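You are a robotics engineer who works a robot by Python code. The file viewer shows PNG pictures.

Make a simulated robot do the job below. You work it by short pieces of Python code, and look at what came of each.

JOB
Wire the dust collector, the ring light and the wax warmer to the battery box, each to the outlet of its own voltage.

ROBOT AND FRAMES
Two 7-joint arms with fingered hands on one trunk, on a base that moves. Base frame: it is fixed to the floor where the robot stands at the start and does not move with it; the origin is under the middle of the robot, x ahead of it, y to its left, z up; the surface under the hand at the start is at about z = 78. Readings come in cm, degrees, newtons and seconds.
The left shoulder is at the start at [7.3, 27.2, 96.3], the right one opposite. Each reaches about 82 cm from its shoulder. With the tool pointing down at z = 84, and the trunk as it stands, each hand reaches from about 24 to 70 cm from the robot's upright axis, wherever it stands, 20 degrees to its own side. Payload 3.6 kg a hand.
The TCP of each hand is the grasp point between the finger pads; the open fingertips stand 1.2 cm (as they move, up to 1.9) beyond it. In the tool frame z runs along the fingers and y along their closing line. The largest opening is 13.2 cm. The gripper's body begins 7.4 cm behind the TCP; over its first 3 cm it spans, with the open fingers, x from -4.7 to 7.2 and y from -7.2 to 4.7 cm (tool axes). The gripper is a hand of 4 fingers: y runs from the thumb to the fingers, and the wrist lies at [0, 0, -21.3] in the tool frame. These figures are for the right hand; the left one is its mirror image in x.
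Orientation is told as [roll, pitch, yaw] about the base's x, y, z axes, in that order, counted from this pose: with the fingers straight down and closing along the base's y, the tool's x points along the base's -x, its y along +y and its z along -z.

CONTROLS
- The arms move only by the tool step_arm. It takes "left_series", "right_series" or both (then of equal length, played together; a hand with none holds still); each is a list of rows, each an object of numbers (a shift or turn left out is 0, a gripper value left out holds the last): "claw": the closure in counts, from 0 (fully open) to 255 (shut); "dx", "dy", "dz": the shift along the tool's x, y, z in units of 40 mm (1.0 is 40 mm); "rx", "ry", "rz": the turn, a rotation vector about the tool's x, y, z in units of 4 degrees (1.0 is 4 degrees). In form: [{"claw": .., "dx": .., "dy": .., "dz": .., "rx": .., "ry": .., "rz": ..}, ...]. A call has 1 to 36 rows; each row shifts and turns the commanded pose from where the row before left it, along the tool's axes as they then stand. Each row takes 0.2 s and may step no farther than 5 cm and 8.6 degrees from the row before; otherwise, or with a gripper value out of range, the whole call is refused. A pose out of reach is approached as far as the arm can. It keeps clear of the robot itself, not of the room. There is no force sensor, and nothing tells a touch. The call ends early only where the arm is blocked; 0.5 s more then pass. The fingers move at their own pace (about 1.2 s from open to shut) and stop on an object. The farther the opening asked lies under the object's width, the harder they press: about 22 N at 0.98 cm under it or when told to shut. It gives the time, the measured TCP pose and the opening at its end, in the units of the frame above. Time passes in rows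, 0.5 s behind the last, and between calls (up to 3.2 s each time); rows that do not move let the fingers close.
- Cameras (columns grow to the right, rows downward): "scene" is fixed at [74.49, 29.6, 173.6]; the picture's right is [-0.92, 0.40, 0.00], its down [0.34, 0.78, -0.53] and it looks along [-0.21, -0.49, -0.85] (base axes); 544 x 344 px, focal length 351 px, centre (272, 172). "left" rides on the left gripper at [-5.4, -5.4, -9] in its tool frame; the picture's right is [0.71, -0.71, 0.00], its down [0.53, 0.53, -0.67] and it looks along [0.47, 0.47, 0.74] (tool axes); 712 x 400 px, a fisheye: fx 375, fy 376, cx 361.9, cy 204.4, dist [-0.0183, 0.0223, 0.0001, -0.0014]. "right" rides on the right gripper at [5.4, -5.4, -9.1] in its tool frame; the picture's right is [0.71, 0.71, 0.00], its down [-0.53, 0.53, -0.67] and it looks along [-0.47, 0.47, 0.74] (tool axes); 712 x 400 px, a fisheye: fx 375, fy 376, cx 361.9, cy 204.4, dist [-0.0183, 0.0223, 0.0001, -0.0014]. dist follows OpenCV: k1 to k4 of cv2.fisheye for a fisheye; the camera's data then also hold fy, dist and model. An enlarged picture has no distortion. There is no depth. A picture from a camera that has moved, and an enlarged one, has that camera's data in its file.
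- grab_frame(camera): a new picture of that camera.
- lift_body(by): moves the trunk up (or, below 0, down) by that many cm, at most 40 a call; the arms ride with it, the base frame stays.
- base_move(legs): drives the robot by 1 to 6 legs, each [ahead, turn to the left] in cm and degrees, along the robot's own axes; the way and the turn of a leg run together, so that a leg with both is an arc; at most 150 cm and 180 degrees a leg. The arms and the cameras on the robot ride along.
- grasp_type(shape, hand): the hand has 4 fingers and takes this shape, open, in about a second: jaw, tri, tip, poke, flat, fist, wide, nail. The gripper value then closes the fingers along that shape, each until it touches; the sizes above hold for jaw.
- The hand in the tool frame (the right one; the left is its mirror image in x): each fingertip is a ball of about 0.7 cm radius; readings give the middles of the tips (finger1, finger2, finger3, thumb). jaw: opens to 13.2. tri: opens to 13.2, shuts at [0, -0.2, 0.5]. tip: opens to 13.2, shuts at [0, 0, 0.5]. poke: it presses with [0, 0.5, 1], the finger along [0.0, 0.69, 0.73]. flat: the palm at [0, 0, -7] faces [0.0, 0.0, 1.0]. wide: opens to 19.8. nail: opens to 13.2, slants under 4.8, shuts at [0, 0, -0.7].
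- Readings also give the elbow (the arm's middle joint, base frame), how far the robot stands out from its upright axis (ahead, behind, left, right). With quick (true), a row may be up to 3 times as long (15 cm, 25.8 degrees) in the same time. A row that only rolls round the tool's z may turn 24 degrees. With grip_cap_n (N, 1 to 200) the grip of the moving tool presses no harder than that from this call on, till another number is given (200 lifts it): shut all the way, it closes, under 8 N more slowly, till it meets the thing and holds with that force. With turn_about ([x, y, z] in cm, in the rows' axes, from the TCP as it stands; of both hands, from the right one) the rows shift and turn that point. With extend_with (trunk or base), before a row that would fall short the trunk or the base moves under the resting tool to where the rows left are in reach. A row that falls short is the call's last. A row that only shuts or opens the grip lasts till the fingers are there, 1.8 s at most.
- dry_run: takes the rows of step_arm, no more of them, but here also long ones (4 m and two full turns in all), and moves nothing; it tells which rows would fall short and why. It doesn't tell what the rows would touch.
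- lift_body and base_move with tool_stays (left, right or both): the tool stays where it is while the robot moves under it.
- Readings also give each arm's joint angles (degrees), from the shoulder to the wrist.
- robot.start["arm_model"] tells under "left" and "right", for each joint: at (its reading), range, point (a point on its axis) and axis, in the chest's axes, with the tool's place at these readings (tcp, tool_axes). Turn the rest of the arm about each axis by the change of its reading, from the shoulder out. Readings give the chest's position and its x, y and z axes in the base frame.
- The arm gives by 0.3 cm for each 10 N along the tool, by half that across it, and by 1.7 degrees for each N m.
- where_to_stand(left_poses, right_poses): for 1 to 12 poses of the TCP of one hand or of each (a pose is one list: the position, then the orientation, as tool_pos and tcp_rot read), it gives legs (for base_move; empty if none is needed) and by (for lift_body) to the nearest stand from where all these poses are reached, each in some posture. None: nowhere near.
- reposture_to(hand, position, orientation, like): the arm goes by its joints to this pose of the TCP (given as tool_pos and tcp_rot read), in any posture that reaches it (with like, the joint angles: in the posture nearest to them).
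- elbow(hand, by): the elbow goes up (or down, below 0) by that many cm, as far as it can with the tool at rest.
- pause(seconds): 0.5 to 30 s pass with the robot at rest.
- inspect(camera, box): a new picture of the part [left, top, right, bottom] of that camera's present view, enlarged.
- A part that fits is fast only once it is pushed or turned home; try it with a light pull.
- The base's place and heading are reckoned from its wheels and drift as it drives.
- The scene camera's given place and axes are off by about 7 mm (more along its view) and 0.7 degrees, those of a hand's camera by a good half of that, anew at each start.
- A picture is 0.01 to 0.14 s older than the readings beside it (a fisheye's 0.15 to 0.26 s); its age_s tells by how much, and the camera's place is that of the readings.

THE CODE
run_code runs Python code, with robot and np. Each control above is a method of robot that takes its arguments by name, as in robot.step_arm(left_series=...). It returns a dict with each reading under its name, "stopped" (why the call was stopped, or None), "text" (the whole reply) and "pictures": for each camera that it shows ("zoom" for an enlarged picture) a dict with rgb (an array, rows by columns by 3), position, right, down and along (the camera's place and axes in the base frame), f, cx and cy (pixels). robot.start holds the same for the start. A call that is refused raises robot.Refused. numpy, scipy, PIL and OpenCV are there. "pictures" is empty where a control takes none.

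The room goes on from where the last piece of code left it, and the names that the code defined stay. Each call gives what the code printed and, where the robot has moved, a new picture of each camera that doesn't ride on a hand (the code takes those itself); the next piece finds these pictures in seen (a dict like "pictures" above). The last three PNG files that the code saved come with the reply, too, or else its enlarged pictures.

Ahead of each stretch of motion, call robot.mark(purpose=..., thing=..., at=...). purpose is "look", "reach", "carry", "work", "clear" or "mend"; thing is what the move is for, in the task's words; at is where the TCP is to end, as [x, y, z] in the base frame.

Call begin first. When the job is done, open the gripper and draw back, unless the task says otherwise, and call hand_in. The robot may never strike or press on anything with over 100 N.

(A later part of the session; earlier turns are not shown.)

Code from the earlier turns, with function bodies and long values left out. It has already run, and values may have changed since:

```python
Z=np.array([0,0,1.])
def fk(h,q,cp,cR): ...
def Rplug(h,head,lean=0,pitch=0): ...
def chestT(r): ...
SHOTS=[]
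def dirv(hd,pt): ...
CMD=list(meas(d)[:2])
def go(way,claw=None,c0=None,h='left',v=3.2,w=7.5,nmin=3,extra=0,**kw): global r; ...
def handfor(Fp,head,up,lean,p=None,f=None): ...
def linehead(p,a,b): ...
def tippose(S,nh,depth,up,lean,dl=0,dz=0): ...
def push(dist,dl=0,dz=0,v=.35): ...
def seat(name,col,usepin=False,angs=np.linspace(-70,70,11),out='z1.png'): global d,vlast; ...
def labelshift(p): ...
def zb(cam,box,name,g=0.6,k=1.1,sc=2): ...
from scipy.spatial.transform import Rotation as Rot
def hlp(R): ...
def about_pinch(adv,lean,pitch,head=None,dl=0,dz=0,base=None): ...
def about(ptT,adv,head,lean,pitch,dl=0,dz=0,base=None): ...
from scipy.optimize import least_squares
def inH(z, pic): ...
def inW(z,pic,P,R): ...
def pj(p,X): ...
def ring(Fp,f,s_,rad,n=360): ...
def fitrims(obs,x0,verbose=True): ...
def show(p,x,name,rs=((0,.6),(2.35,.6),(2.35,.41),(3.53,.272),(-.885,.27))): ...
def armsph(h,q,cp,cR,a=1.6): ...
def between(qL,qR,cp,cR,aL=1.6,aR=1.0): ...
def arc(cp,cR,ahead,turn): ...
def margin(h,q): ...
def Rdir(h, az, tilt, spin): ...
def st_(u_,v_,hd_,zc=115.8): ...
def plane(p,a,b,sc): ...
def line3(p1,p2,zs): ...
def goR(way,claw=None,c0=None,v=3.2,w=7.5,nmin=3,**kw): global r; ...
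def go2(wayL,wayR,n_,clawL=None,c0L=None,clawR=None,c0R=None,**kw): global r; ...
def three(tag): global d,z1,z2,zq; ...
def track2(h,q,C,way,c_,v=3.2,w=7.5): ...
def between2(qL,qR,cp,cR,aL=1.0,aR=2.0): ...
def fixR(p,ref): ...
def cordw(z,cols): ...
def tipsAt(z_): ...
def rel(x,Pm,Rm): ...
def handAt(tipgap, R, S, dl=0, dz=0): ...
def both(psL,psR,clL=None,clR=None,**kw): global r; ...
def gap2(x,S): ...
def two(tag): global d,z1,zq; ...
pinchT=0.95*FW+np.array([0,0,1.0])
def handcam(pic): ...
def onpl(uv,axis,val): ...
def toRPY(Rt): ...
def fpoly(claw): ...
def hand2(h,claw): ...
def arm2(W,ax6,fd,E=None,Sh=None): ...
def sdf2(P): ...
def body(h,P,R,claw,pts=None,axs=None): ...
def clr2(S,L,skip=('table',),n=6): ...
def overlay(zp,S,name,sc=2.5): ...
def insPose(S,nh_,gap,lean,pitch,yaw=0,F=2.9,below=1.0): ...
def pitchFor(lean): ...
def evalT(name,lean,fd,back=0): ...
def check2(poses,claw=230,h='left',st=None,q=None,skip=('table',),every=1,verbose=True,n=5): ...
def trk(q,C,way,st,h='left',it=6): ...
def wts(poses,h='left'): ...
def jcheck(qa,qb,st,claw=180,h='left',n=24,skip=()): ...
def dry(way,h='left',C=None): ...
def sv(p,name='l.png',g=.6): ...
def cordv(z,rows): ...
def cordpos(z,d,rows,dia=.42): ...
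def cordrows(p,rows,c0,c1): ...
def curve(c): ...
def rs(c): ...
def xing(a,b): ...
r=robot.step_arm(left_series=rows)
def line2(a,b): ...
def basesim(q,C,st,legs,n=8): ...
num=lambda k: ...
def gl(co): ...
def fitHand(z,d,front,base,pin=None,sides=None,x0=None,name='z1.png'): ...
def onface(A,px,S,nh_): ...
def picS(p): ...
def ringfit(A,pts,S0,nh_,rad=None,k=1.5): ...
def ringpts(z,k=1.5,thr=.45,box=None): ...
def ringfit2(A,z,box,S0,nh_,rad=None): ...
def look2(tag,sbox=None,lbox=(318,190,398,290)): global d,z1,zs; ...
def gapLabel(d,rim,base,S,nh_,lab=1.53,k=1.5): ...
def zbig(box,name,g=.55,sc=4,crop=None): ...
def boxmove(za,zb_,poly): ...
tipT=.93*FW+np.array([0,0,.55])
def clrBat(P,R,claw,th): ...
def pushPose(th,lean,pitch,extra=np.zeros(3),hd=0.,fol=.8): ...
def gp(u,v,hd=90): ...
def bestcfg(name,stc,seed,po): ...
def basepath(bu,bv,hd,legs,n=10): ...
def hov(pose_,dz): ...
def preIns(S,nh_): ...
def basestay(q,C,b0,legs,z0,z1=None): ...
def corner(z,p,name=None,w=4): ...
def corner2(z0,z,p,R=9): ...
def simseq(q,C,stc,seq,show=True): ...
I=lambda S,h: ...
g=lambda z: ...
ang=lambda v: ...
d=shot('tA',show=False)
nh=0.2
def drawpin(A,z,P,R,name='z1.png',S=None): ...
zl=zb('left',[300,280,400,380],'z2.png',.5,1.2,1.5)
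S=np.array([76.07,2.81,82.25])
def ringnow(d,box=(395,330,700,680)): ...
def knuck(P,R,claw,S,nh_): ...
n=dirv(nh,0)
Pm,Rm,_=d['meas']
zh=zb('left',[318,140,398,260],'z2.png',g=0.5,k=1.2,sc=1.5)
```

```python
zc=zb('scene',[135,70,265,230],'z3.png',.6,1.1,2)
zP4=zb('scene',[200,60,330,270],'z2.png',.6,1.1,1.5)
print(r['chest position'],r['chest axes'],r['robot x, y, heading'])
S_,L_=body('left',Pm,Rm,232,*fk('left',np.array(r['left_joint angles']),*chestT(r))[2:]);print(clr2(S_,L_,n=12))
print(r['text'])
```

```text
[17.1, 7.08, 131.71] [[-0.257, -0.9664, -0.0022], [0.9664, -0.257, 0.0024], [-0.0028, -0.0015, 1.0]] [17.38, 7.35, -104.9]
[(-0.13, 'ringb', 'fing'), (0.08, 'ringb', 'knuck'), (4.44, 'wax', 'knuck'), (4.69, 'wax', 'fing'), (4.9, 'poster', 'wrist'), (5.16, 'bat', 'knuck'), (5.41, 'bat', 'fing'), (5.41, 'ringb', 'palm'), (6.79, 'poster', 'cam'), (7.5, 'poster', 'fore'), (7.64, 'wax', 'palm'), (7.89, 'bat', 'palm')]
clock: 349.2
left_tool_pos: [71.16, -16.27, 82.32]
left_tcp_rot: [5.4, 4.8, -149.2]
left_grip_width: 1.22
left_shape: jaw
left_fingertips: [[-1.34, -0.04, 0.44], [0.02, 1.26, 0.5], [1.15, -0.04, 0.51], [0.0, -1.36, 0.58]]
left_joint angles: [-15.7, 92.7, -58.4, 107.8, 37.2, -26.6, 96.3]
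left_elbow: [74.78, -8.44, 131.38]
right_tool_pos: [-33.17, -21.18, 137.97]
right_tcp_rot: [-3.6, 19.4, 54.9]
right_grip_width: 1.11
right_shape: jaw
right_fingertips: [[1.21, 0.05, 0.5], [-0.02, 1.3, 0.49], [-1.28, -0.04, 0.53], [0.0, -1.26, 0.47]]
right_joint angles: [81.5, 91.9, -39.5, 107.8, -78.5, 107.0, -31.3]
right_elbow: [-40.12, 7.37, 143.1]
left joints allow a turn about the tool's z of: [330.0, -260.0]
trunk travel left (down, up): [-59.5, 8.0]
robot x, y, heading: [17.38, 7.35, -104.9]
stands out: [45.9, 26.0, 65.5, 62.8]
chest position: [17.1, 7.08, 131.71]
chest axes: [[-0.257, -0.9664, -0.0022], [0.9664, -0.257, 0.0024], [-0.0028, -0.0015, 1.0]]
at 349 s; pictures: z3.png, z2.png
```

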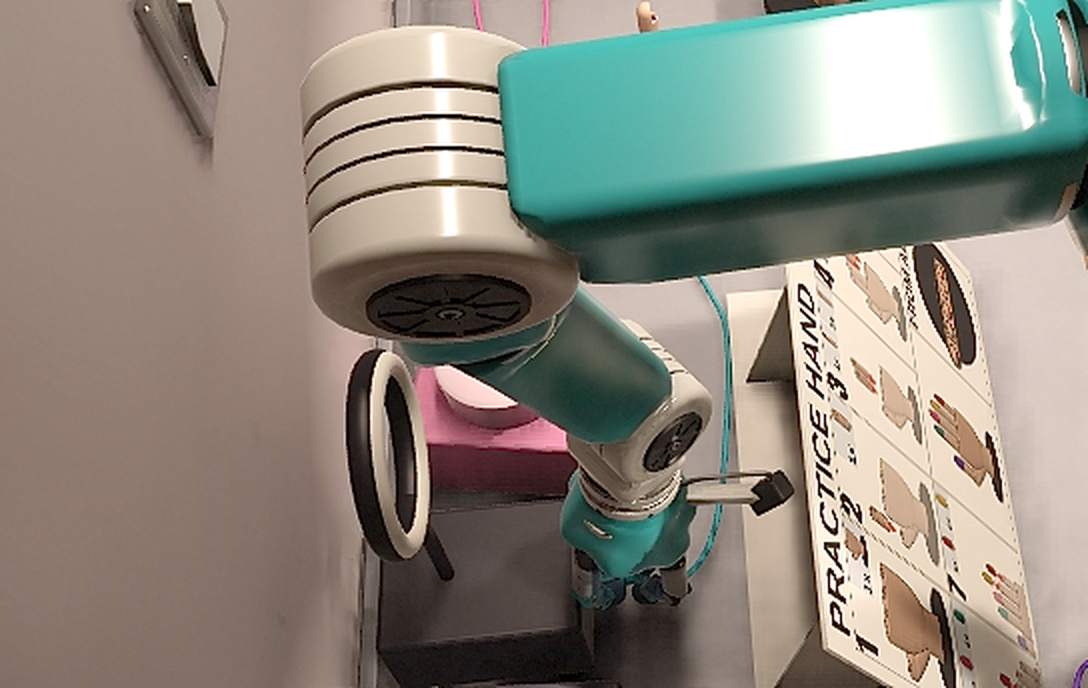

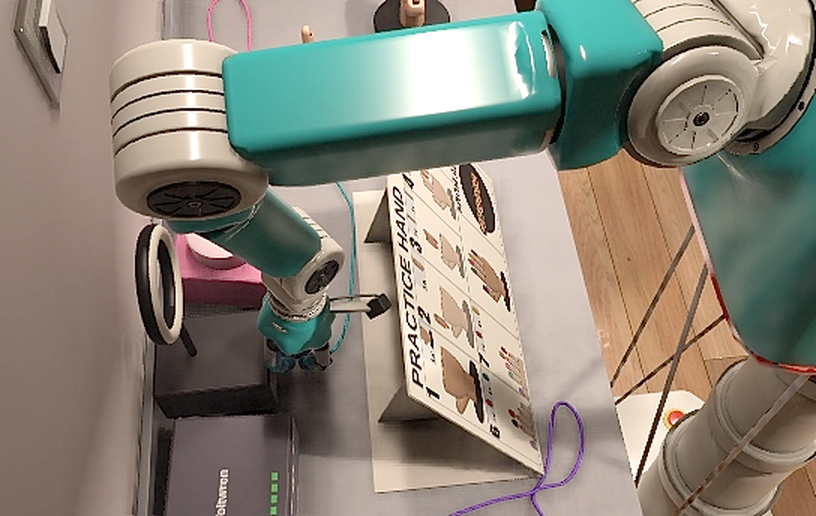

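```python
d2=[s_ for s_ in SHOTS if s_['name']=='ring2'][-1]
AL=inW(zl,d2['pic'],*d2['cmd'])
labpx=[(264,293),(555,290),(390,26),(455,26),(709,288),(893,286)]
LAB=np.array([onface(AL,(a/1.5,b/1.5),S,nh) for a,b in labpx]);print((LAB-S).round(2))
def pnp(z,d,pts,LAB,rot=False):
    Pm,Rm,_=d['meas']
    def res(t):
        A=inW(z,d['pic'],Pm+t,Rm);return (pj(A,LAB)*1.5-np.array(pts)).ravel()
    s=least_squares(res,[0,0,0]);print('hand by label',(Pm+s.x).round(2),'shift',s.x.round(2),'res',s.fun.round(0));return Pm+s.x,Rm
Pl,Rl=pnp(d['z'],d,[(149,1007),(491,1005),(297,697),(372,697),(678,1005),(890,1003)],LAB)
front=[(402,770),(425,800),(455,820),(495,832),(535,834),(575,829),(615,811),(645,786)]
base=[(403,315),(418,362),(445,378),(476,391),(512,392),(549,390),(577,373),(604,353),(616,310)]
sides=[(355,350),(674,350)]
dm=dict(d);dm['cmd']=(Pl,Rl)
x,(p2,f2),A=fitHand(zh,dm,front,base,sides=sides)
f=dirv(x[3],x[4]);t=((S-x[:3])@n)/(f@n);print('gap',t,'axis at face',(x[:3]+f*t-S).round(2))
print(gapLabel(d,(533,461),(533,697),S,nh,lab=LAB[2,2]-S[2]),knuck(Pl,Rl,232,S,nh))
```

```text
[[ 0.   -1.3   2.64]
 [ 0.   -0.16  2.64]
 [ 0.   -0.86  1.44]
 [ 0.   -0.59  1.45]
 [-0.    0.44  2.64]
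 [-0.    1.15  2.64]]
hand by label [72.8   2.71 83.3 ] shift [-0.08 -0.17  0.06] res [-1. -3.  1.  0.  0. -1.  2. -0. -4.  0.  1.  3.]
[75.59  2.76 82.45  2.09  2.82] [ 1.  0.  1.  0.  0.  1.  0.  1.  0.  1.  2.  1.  1.  3.  2.  1.  2. -1.
  4.]
in hand F 2.66 left 0.03 below 1.18 yaw 1.5 up -4.3
gap 0.4850169223822657 axis at face [ 0.   -0.03  0.23]
rim-label 1.014 tan 0.73 gap 0.23 label z 83.69 hand [72.88  2.88 83.24]
0.23304655684582626 (0.58, [74.85, 0.42, 85.83], np.str_('fing'))
at 349 s; pictures: z1.png
```

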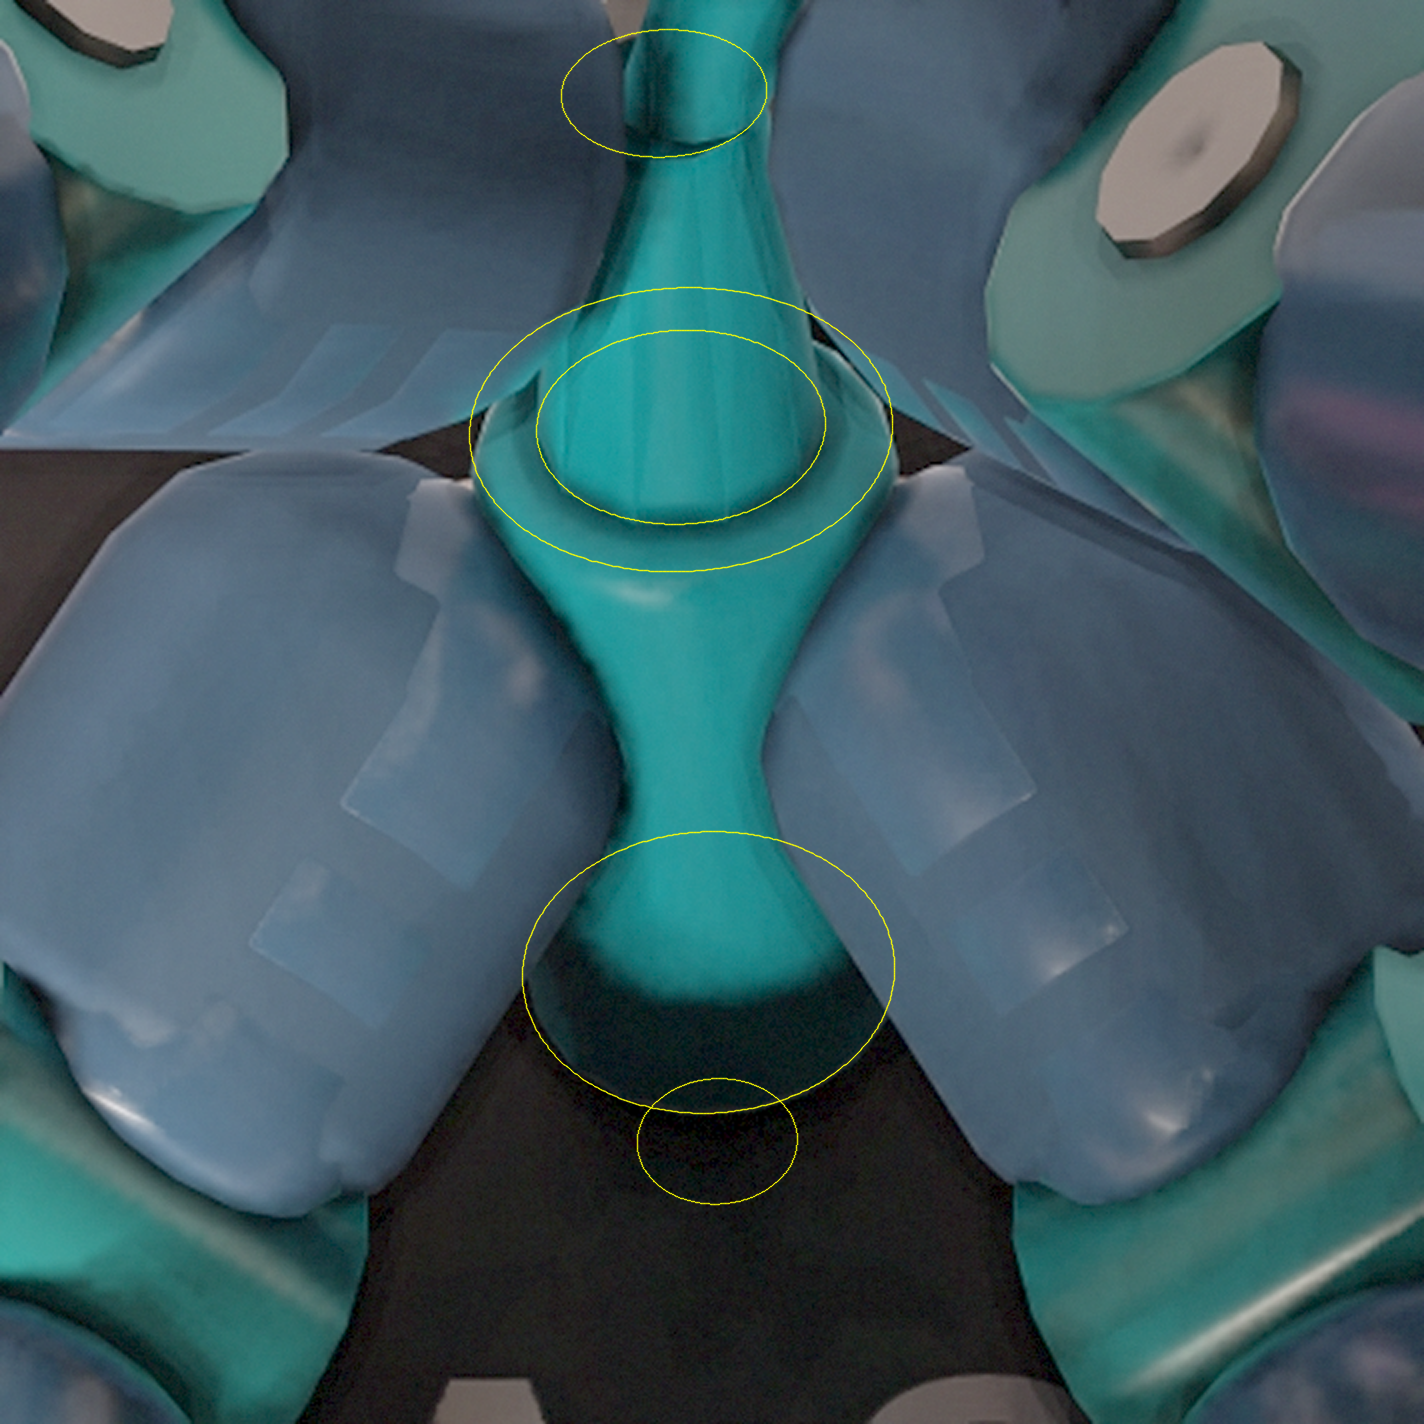

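```python
go([(np.array([72.95,2.88,83.25]),Rplug('left',0.3,0,-7))],v=.5)
look2('ring9');Pm,Rm,_=d['meas'];print(Pm.round(2),r['chest position'])
zh=zb('left',[318,140,398,260],'z2.png',g=0.5,k=1.2,sc=1.5)
```

```text
t 350.7 stopped None P [72.8   2.88 83.01] head 0.7 nose-up 7.2 up [-0.12  0.    0.99] w 1.24 q [-15.6, 92.6, -58.2, 108.2, 37.6, -27.4, 96.2] elbow [ 74.3  11.3 131.7]
  cmd [72.95  2.88 83.25] read-cmd [[-0.15, 0.0, -0.24], [-0.09, -0.01, -0.01]] rot [-0.1  -0.16  0.45]
  cam-cmd [-0.2  -0.06 -0.01]
[[-1.38, -0.05, 0.62], [0.02, 1.26, 0.5], [1.39, -0.05, 0.44], [0.0, -1.36, 0.58]]
[72.81  2.86 83.16] [17.33, 6.97, 131.77]
at 351 s; pictures: scene, z1.png, z2.png
```

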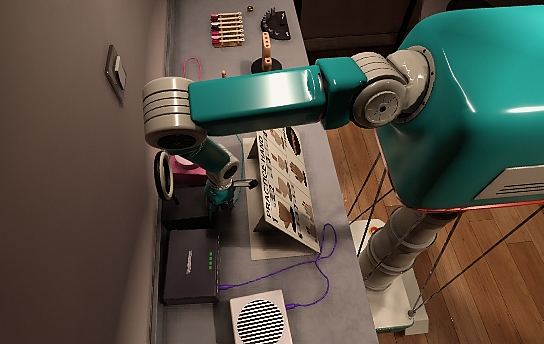

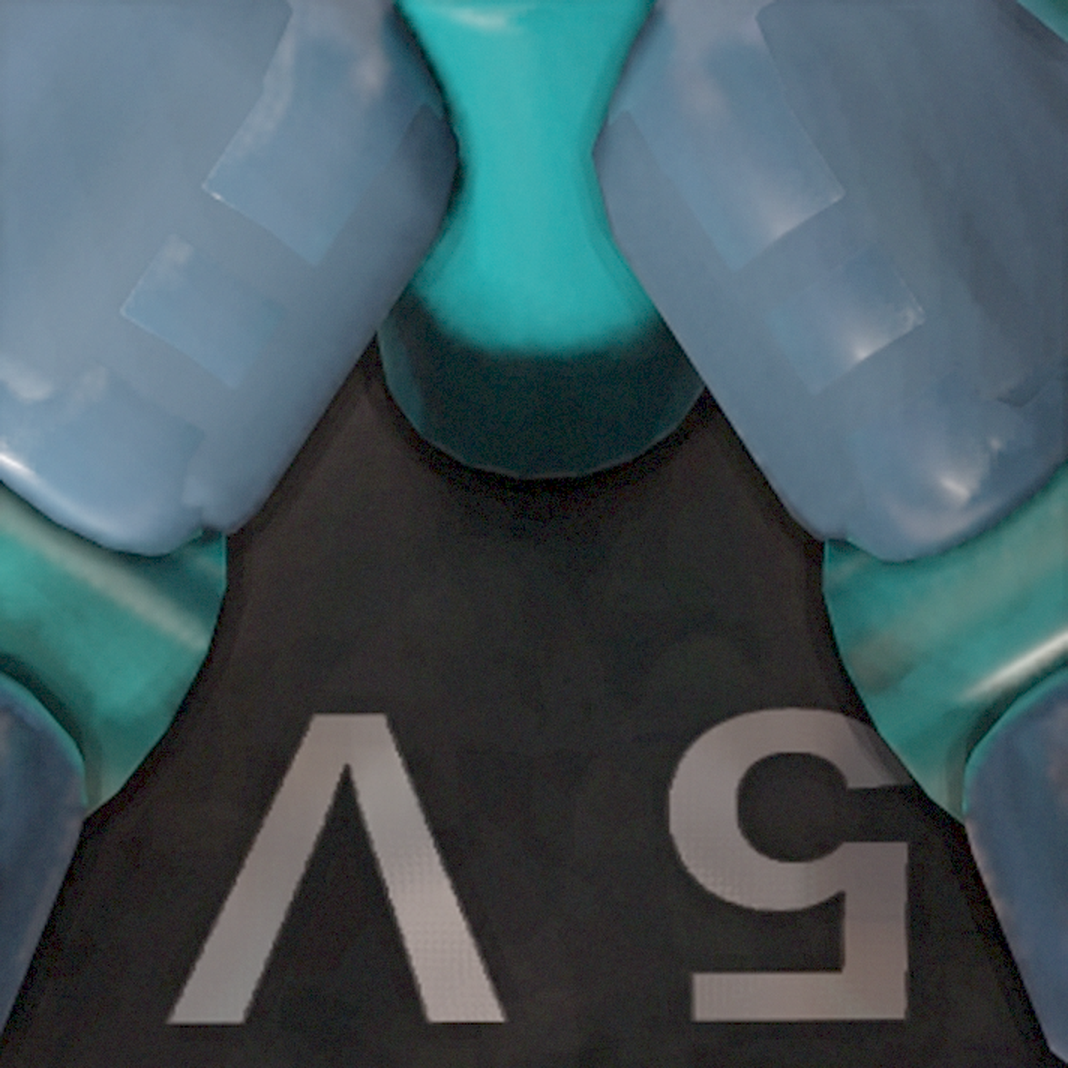

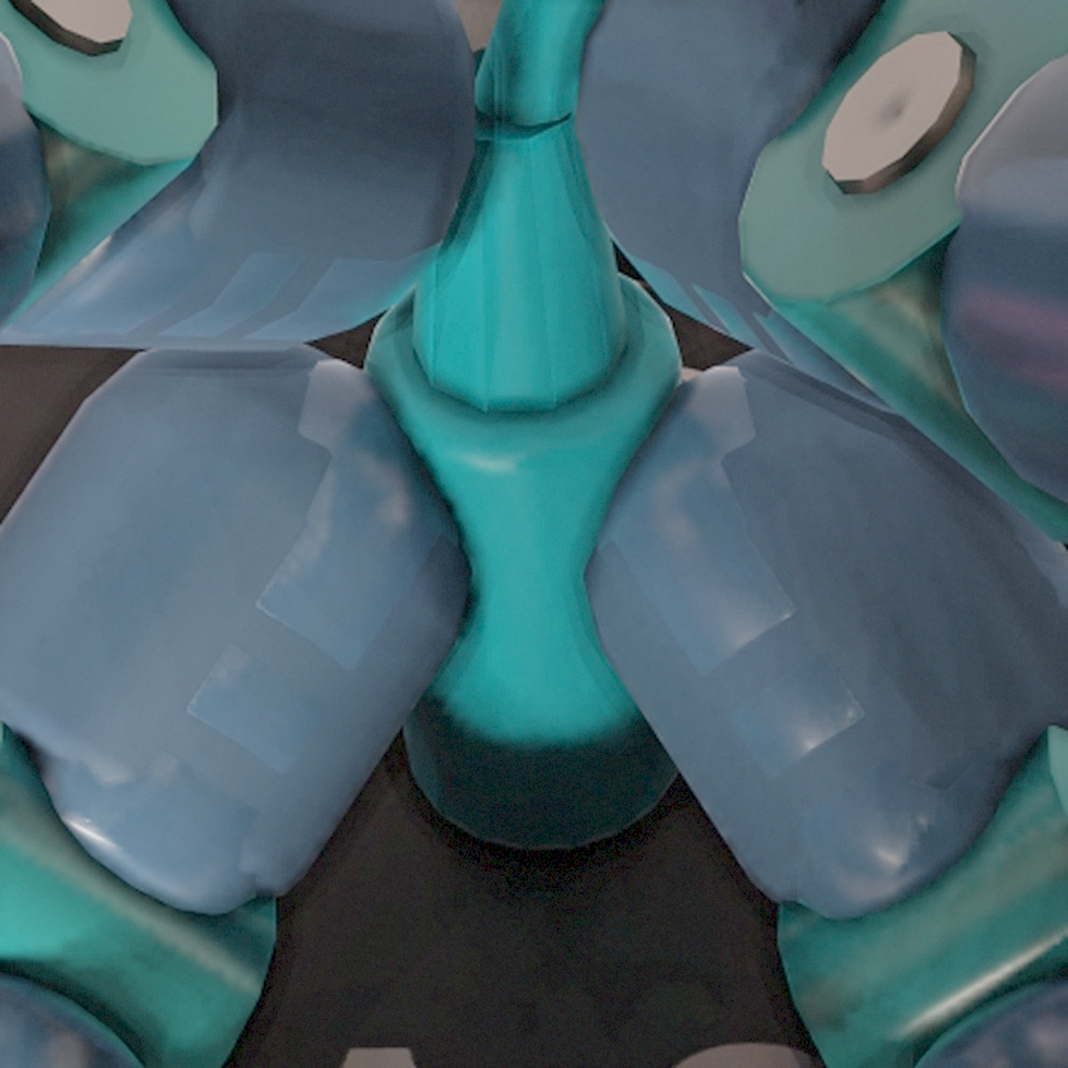

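```python
Rr_=Rplug('left',0.3,0,-6)
go([(CMD[0]+[-.05,0,0],CMD[1])],claw=214,c0=222,nmin=2)
go([(np.array([72.0,2.86,83.17]),Rr_),(np.array([71.55,2.85,82.75]),Rr_)],v=.5)
look2('ring10',[195,170,255,230]);Pm,Rm,_=d['meas'];print(Pm.round(2))
zh=zb('left',[308,150,408,280],'z2.png',g=0.5,k=1.2,sc=1.5)
```

```text
t 352.0 stopped None P [72.8   2.8  83.01] head 0.7 nose-up 7.3 up [-0.13 -0.    0.99] w 2.28 q [-15.6, 92.5, -58.0, 108.4, 37.1, -27.8, 96.6] elbow [ 74.7  11.7 131.4]
  cmd [72.9   2.88 83.25] read-cmd [[-0.1, -0.08, -0.24], [-0.11, -0.18, -0.0]] rot [-0.13 -0.29  0.41]
t 353.7 stopped None P [71.6   2.92 82.63] head -0.0 nose-up 6.3 up [-0.11 -0.    0.99] w 2.06 q [-15.7, 91.4, -58.0, 109.1, 36.4, -28.5, 96.4] elbow [ 74.4  11.8 131.1]
  cmd [71.55  2.85 82.75] read-cmd [[0.05, 0.07, -0.12], [-0.0, 0.17, -0.07]] rot [ 0.05 -0.29 -0.3 ]
  cam-cmd [ 0.08  0.08 -0.09]
[[-1.68, 0.01, 0.53], [-0.02, 1.74, 0.5], [1.64, 0.08, 0.54], [-0.05, -1.69, 0.59]]
[71.59  2.96 82.66]
at 358 s; pictures: scene, z1.png, z3.png, z2.png
```

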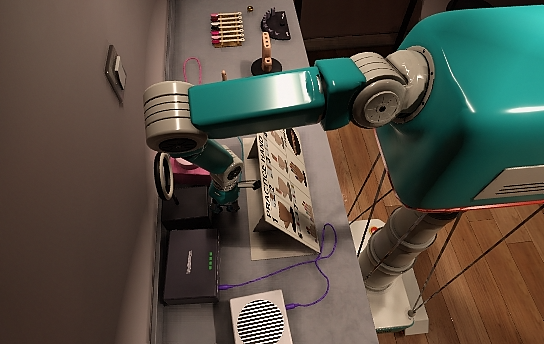

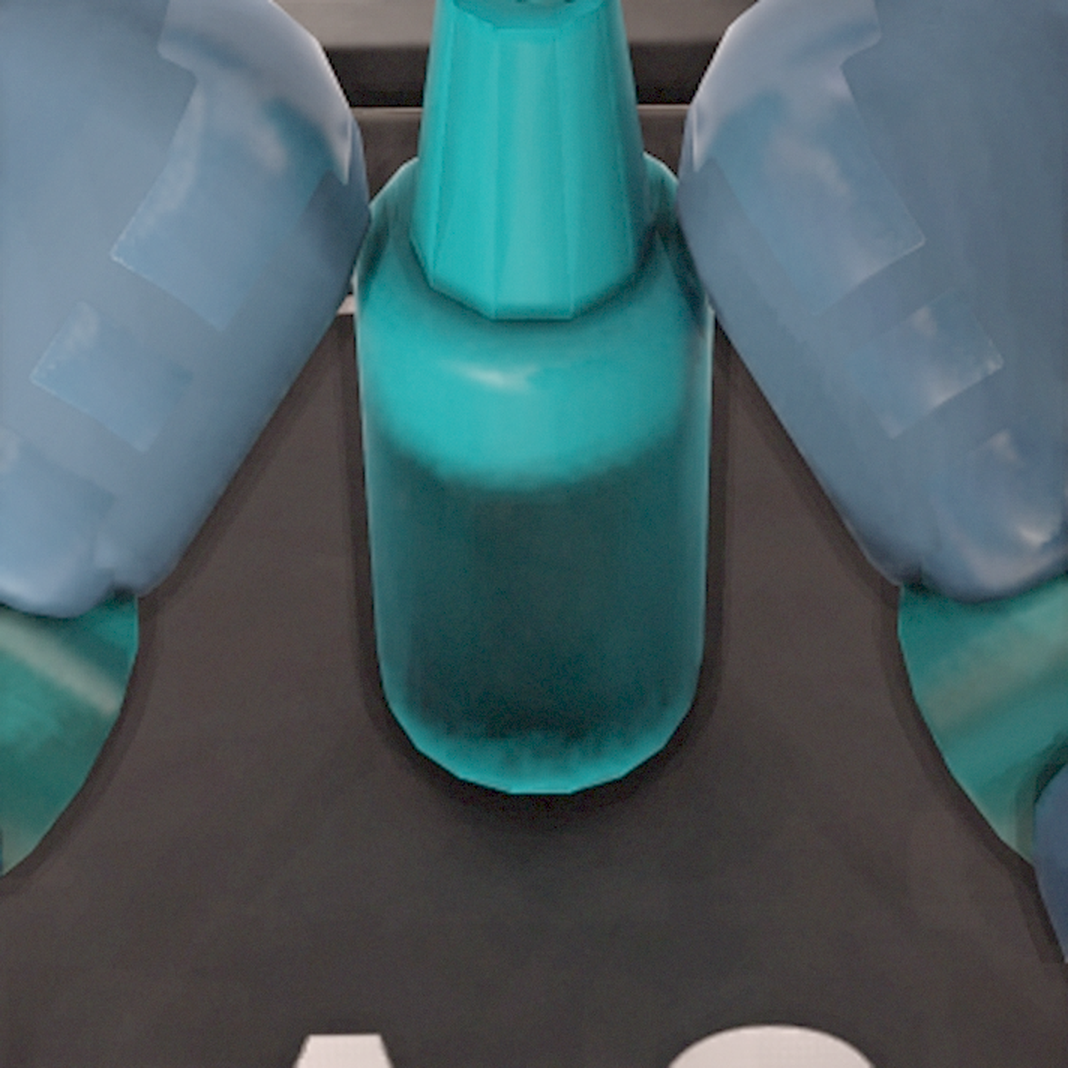

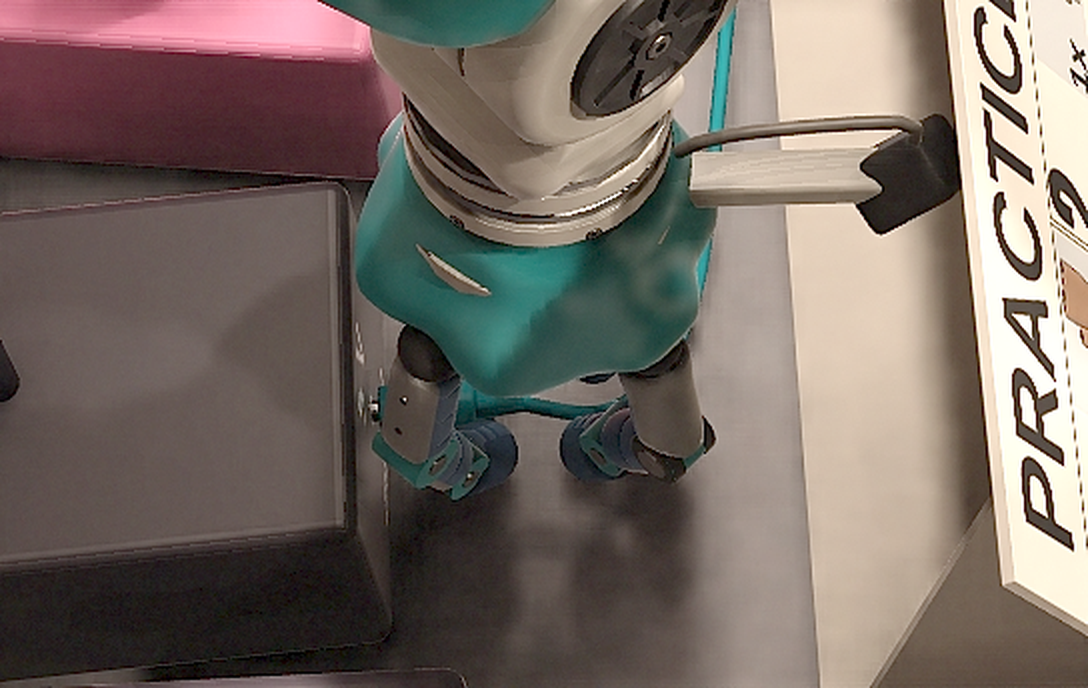

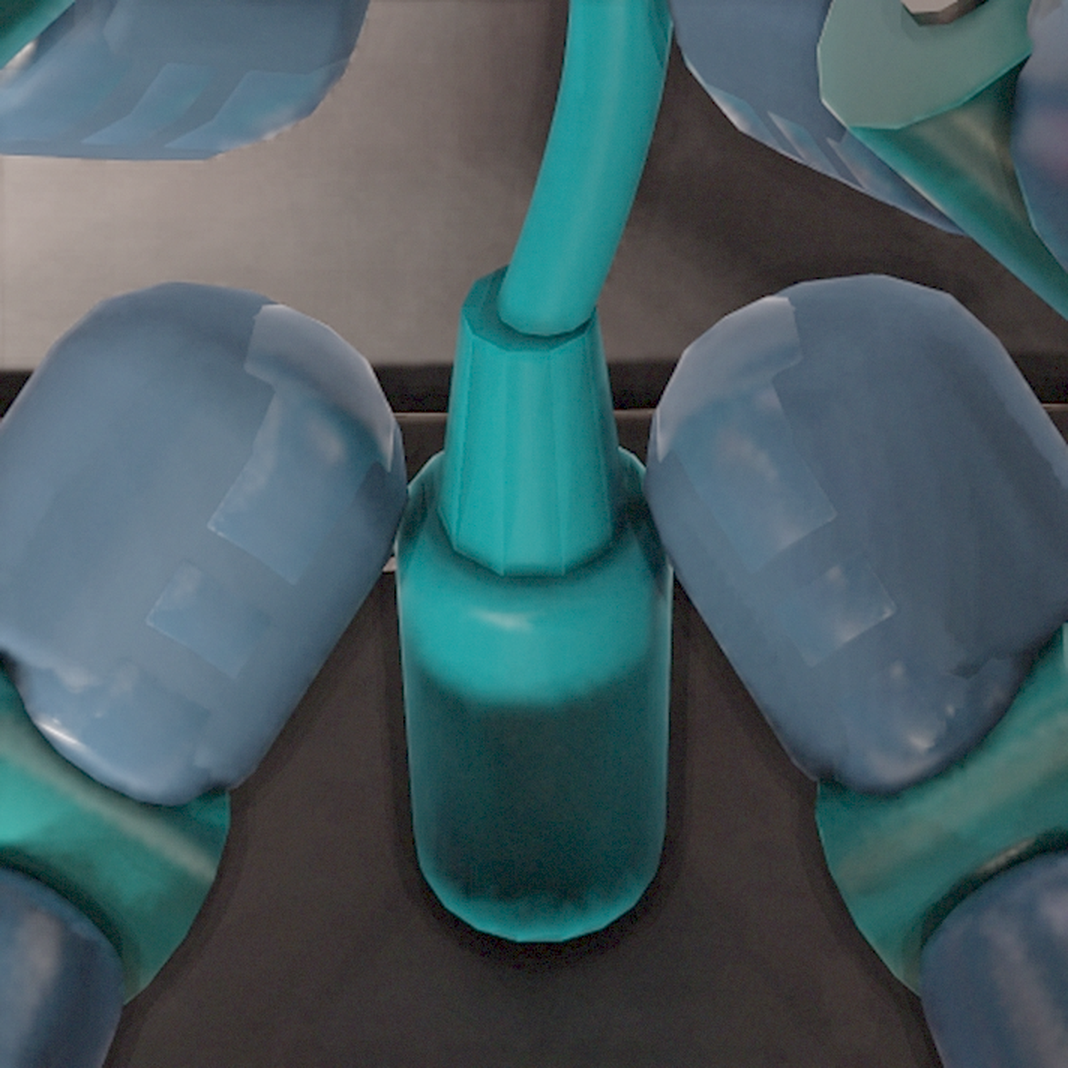

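```python
front=[(380,672),(390,712),(418,750),(462,780),(512,794),(570,793),(622,778),(665,748),(692,708),(702,668)]
base=[(412,240),(430,285),(463,302),(496,319),(535,319),(574,318),(605,300),(637,277),(650,225)]
sides=[(357,320),(362,430),(369,540),(376,640),(713,330),(710,440),(707,550),(703,650)]
dm=dict(d);dm['cmd']=(Pm,Rm)
x,(p2,f2),A=fitHand(d['z'],dm,front,base,sides=sides,x0=np.array([75.8,2.9,82.25,0,0]))
f=dirv(x[3],x[4]);t=((S-x[:3])@n)/(f@n);print('gap',t,'axis at face',(x[:3]+f*t-S).round(2))
gapLabel(d,(540,794),(540,1035),S,nh,lab=1.44)
print('shoulder',(x[:3]-2.35*f).round(2),'tips',(Pm+Rm@tipT).round(2))
```

```text
[75.51  3.02 82.43  0.4   2.88] [ 0.  0.  1.  0.  0.  0.  1.  0.  1.  0.  3.  2.  3.  2.  1.  3.  2.  1.
  7. -1.  1.  1.  1.  1.  1.  1.  0.]
in hand F 3.87 left 0.06 below 0.66 yaw 0.4 up -3.4
gap 0.5605970829148059 axis at face [-0.    0.21  0.2 ]
rim-label 1.018 tan 0.63 gap 0.28 label z 83.66 hand [71.59  2.96 82.66]
shoulder [73.16  3.   82.31] tips [72.58  2.96 82.21]
at 358 s; pictures: z1.png
```

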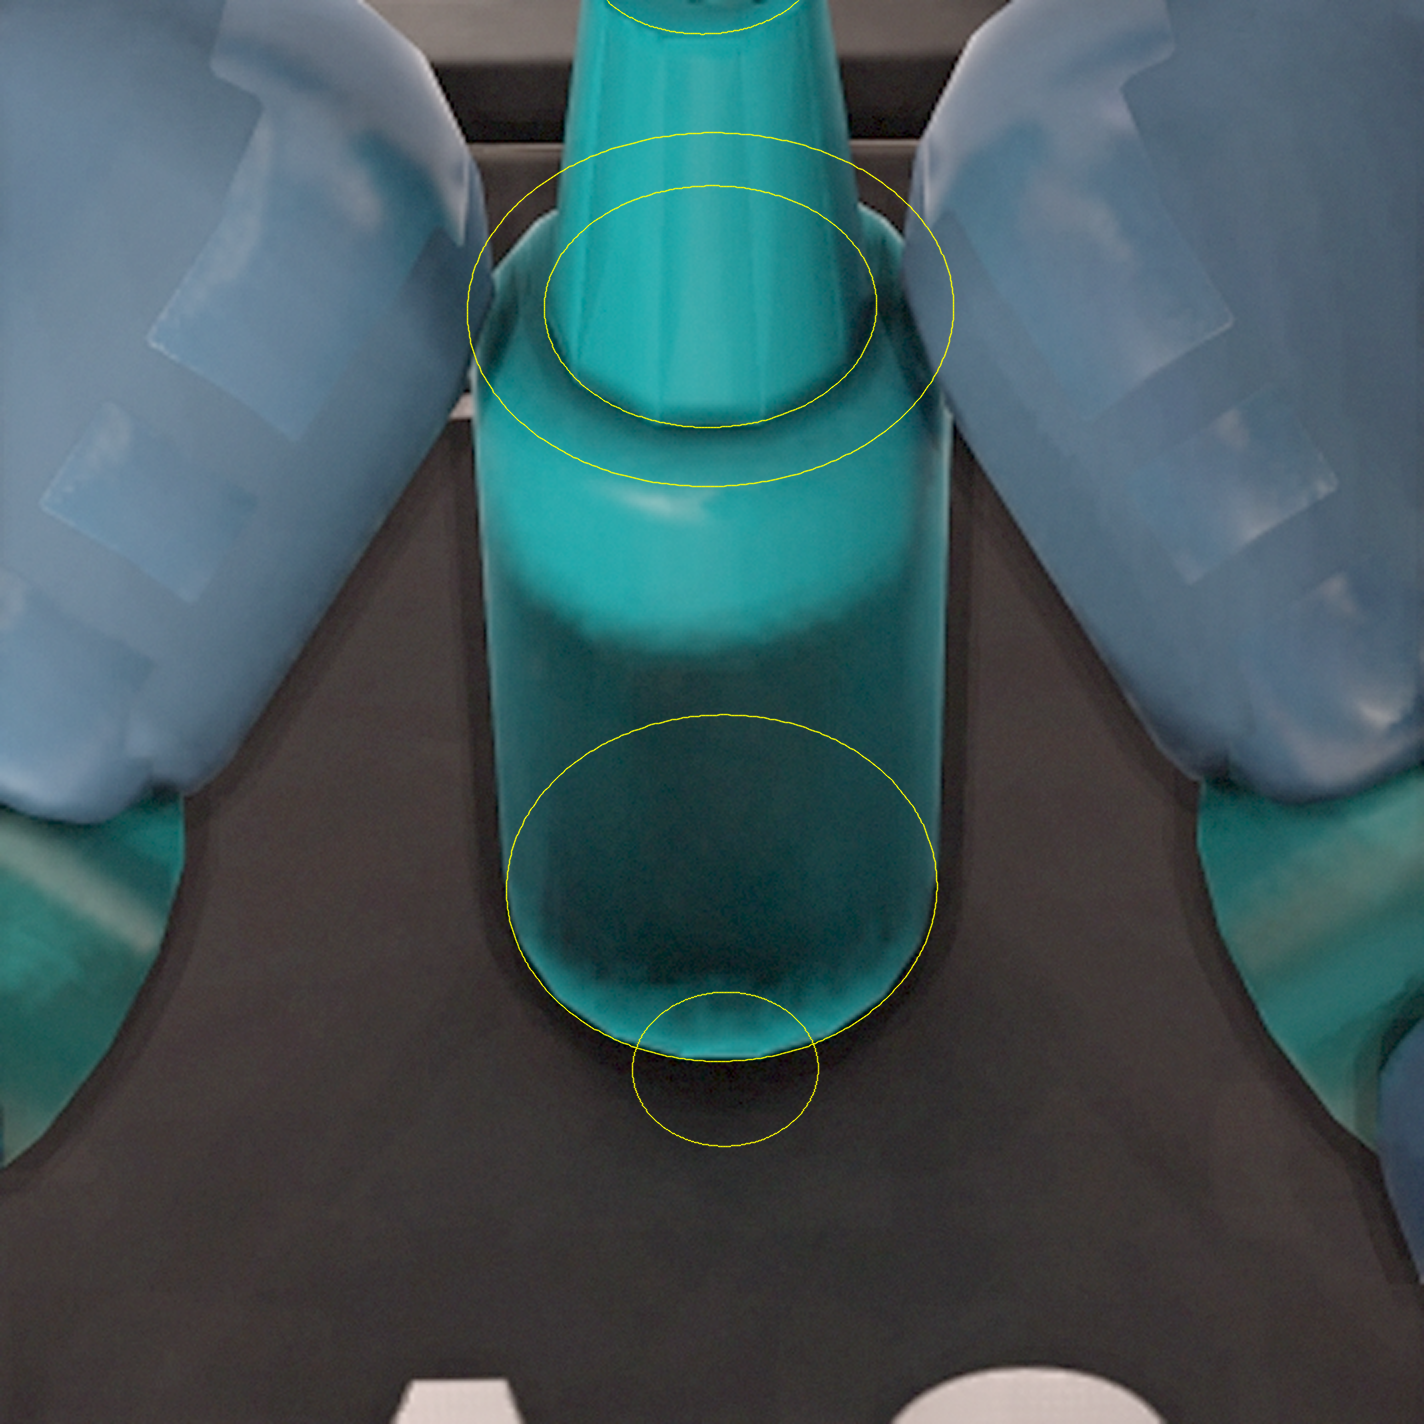

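```python
go([(CMD[0]+[0,0,0],CMD[1])],claw=240,c0=240,nmin=3,grip_cap_n=10)
print(r['left_fingertips'])
go([(np.array([73.3,2.88,82.98]),Rplug('left',0.2,0,-6.5))],v=.4)
look2('ring11');Pm,Rm,_=d['meas'];print(Pm.round(2),r['chest position'])
```

```text
t 363.3 stopped None P [71.59  2.92 82.63] head -0.0 nose-up 6.3 up [-0.11 -0.    0.99] w 1.12 q [-15.7, 91.4, -58.0, 109.1, 36.4, -28.5, 96.4] elbow [ 74.4  11.8 131.1]
  cmd [71.55  2.85 82.75] read-cmd [[0.04, 0.07, -0.12], [-0.01, 0.17, -0.07]] rot [ 0.05 -0.29 -0.3 ]
[[-0.69, -0.01, 0.3], [0.01, 1.18, 0.47], [0.91, 0.0, 0.38], [0.11, -1.05, 0.39]]
t 365.2 stopped None P [72.06  2.94 82.65] head 0.2 nose-up 5.2 up [-0.09  0.01  1.  ] w 0.91 q [-15.3, 92.1, -59.0, 107.5, 39.2, -25.1, 93.9] elbow [ 74.8  11.4 131.4]
  cmd [73.3   2.88 82.98] read-cmd [[-1.24, 0.06, -0.33], [-1.38, 0.12, -0.08]] rot [-0.38  1.37 -0.05]
  cam-cmd [-1.2   0.1  -0.18]
[[-0.77, -0.02, 0.3], [-0.03, 1.11, 0.51], [0.93, 0.07, 0.43], [0.01, -1.19, 0.45]]
[72.03  2.98 82.78] [17.02, 7.08, 131.81]
at 365 s; pictures: scene, z1.png
```

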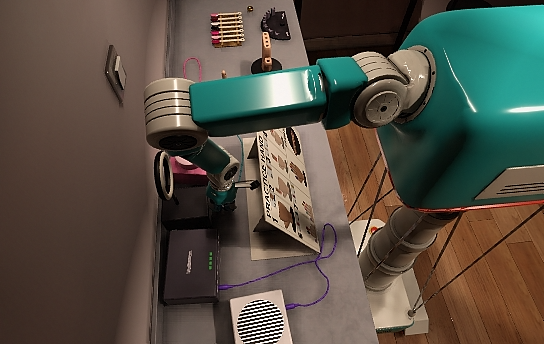

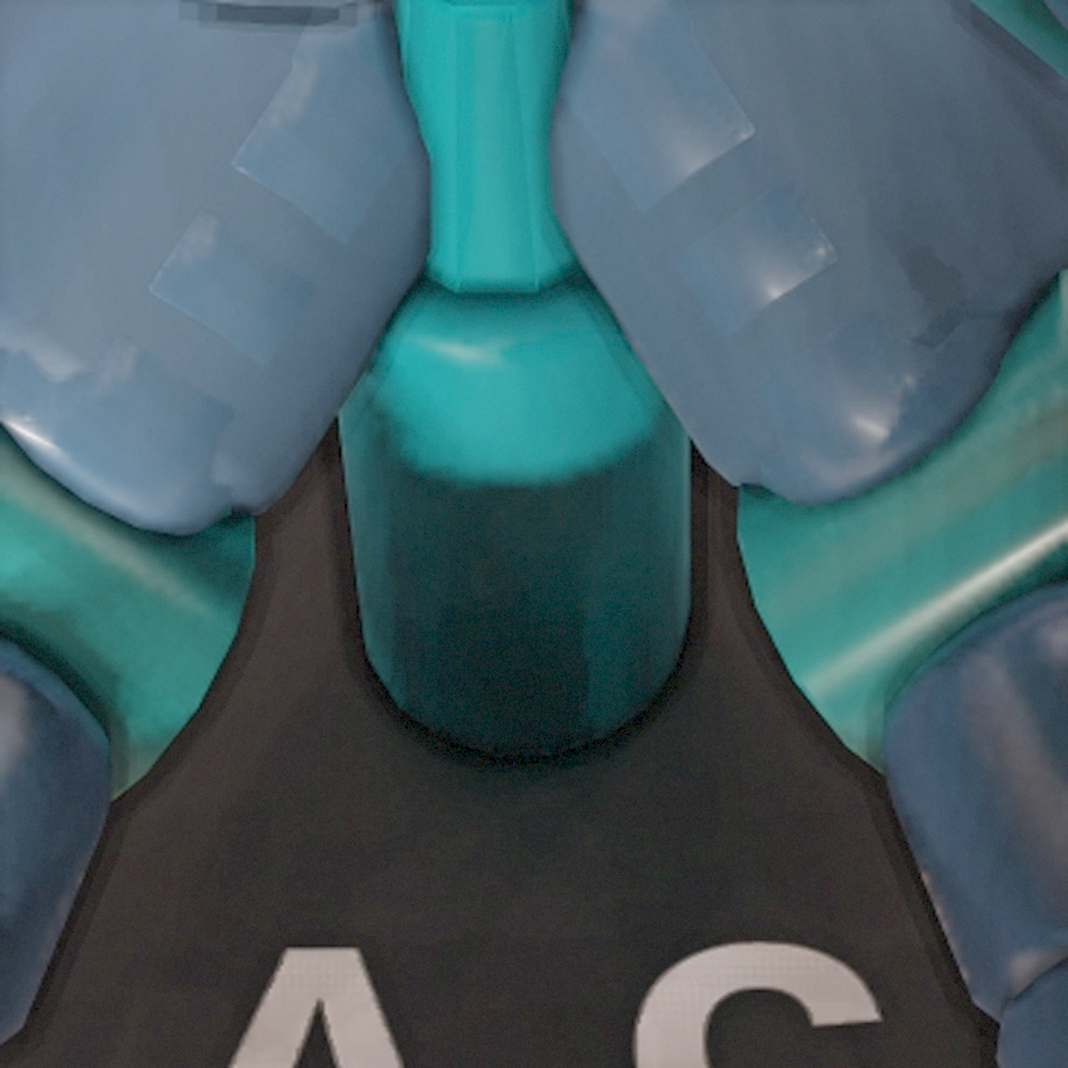

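```python
gapLabel(d,(525,759),(525,947),S,nh,lab=1.44)
zbig([205,195,235,215],'z3.png',sc=3,crop=(100,40,444,304));
```

```text
rim-label 0.795 tan 0.67 gap -0.07 label z 83.61 hand [72.03  2.98 82.78]
at 365 s; pictures: z3.png
```

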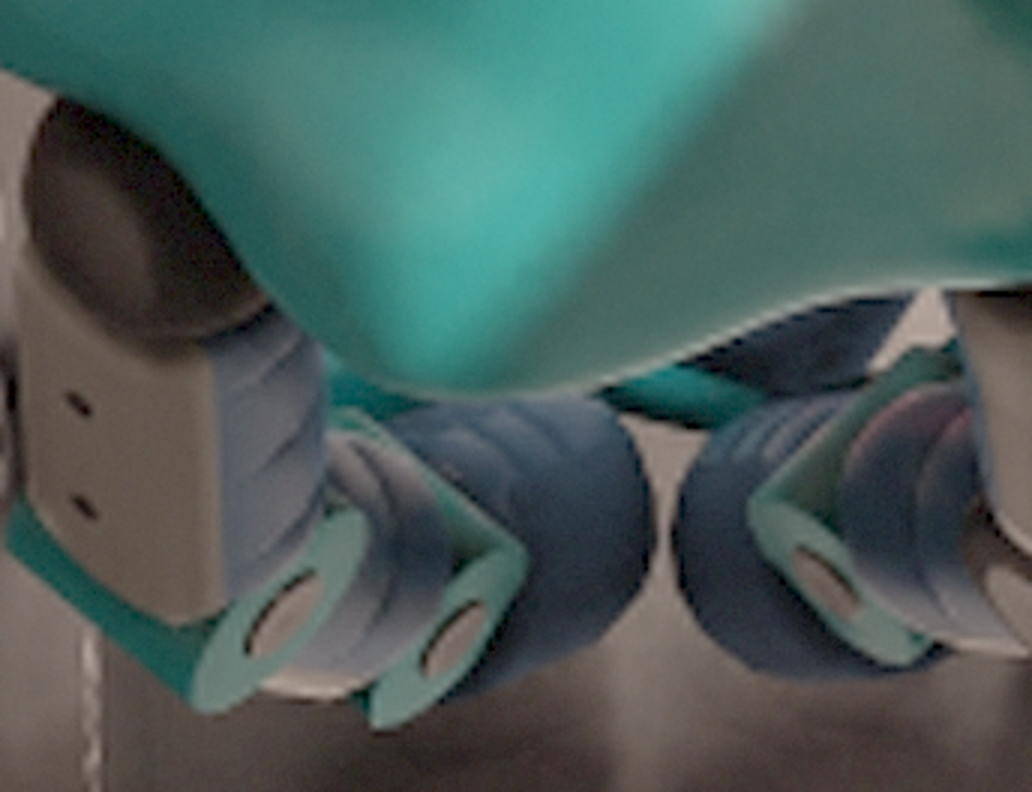

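```python
go([(np.array([71.3,2.88,82.72]),Rplug('left',0.2,0,-6))],v=.5)
look2('ring12');Pm,Rm,_=d['meas'];print(Pm.round(2),r['chest position'])
```

```text
t 367.1 stopped None P [71.68  2.94 82.6 ] head -0.0 nose-up 6.6 up [-0.12 -0.    0.99] w 0.78 q [-16.3, 91.3, -57.5, 109.1, 35.9, -28.6, 96.6] elbow [ 74.3  11.5 131.1]
  cmd [71.3   2.88 82.72] read-cmd [[0.38, 0.06, -0.12], [0.46, 0.22, -0.12]] rot [ 0.01 -0.54 -0.24]
  cam-cmd [ 0.24  0.06 -0.2 ]
[[-0.84, 0.01, 0.43], [0.1, 1.28, 0.62], [1.02, 0.01, 0.63], [0.0, -1.08, 0.47]]
[71.66  3.   82.57] [17.5, 6.98, 131.67]
at 367 s; pictures: scene, z1.png
```

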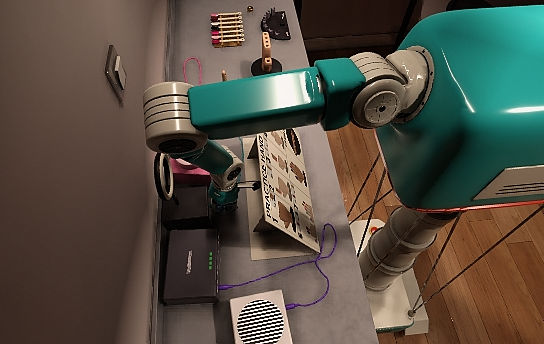

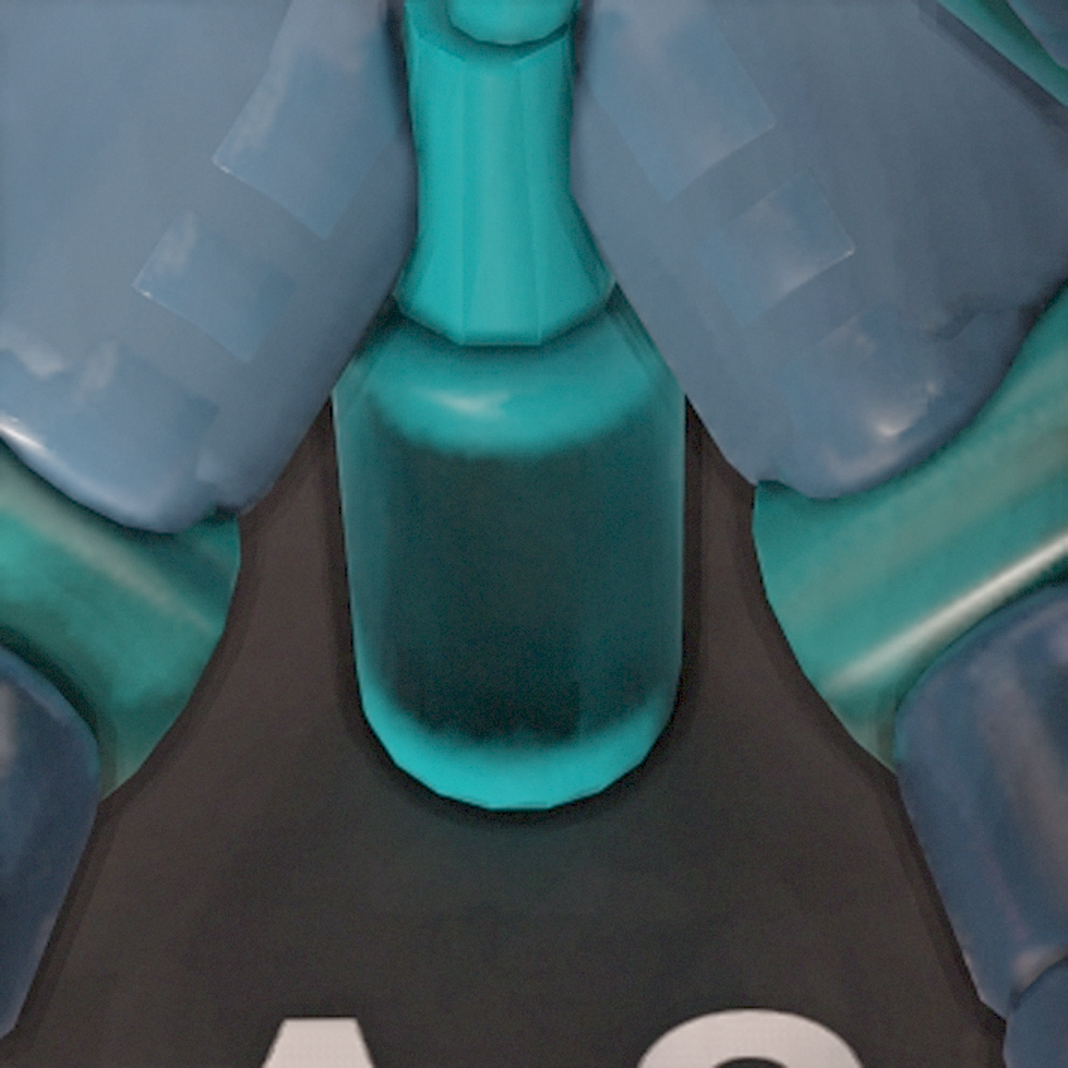

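```python
gapLabel(d,(520,809),(520,1018),S,nh,lab=1.44)
zbig([198,195,228,215],'z3.png',sc=3,crop=(100,40,444,304));
```

```text
rim-label 0.877 tan 0.62 gap 0.06 label z 83.56 hand [71.66  3.   82.57]
at 367 s; pictures: z3.png
```

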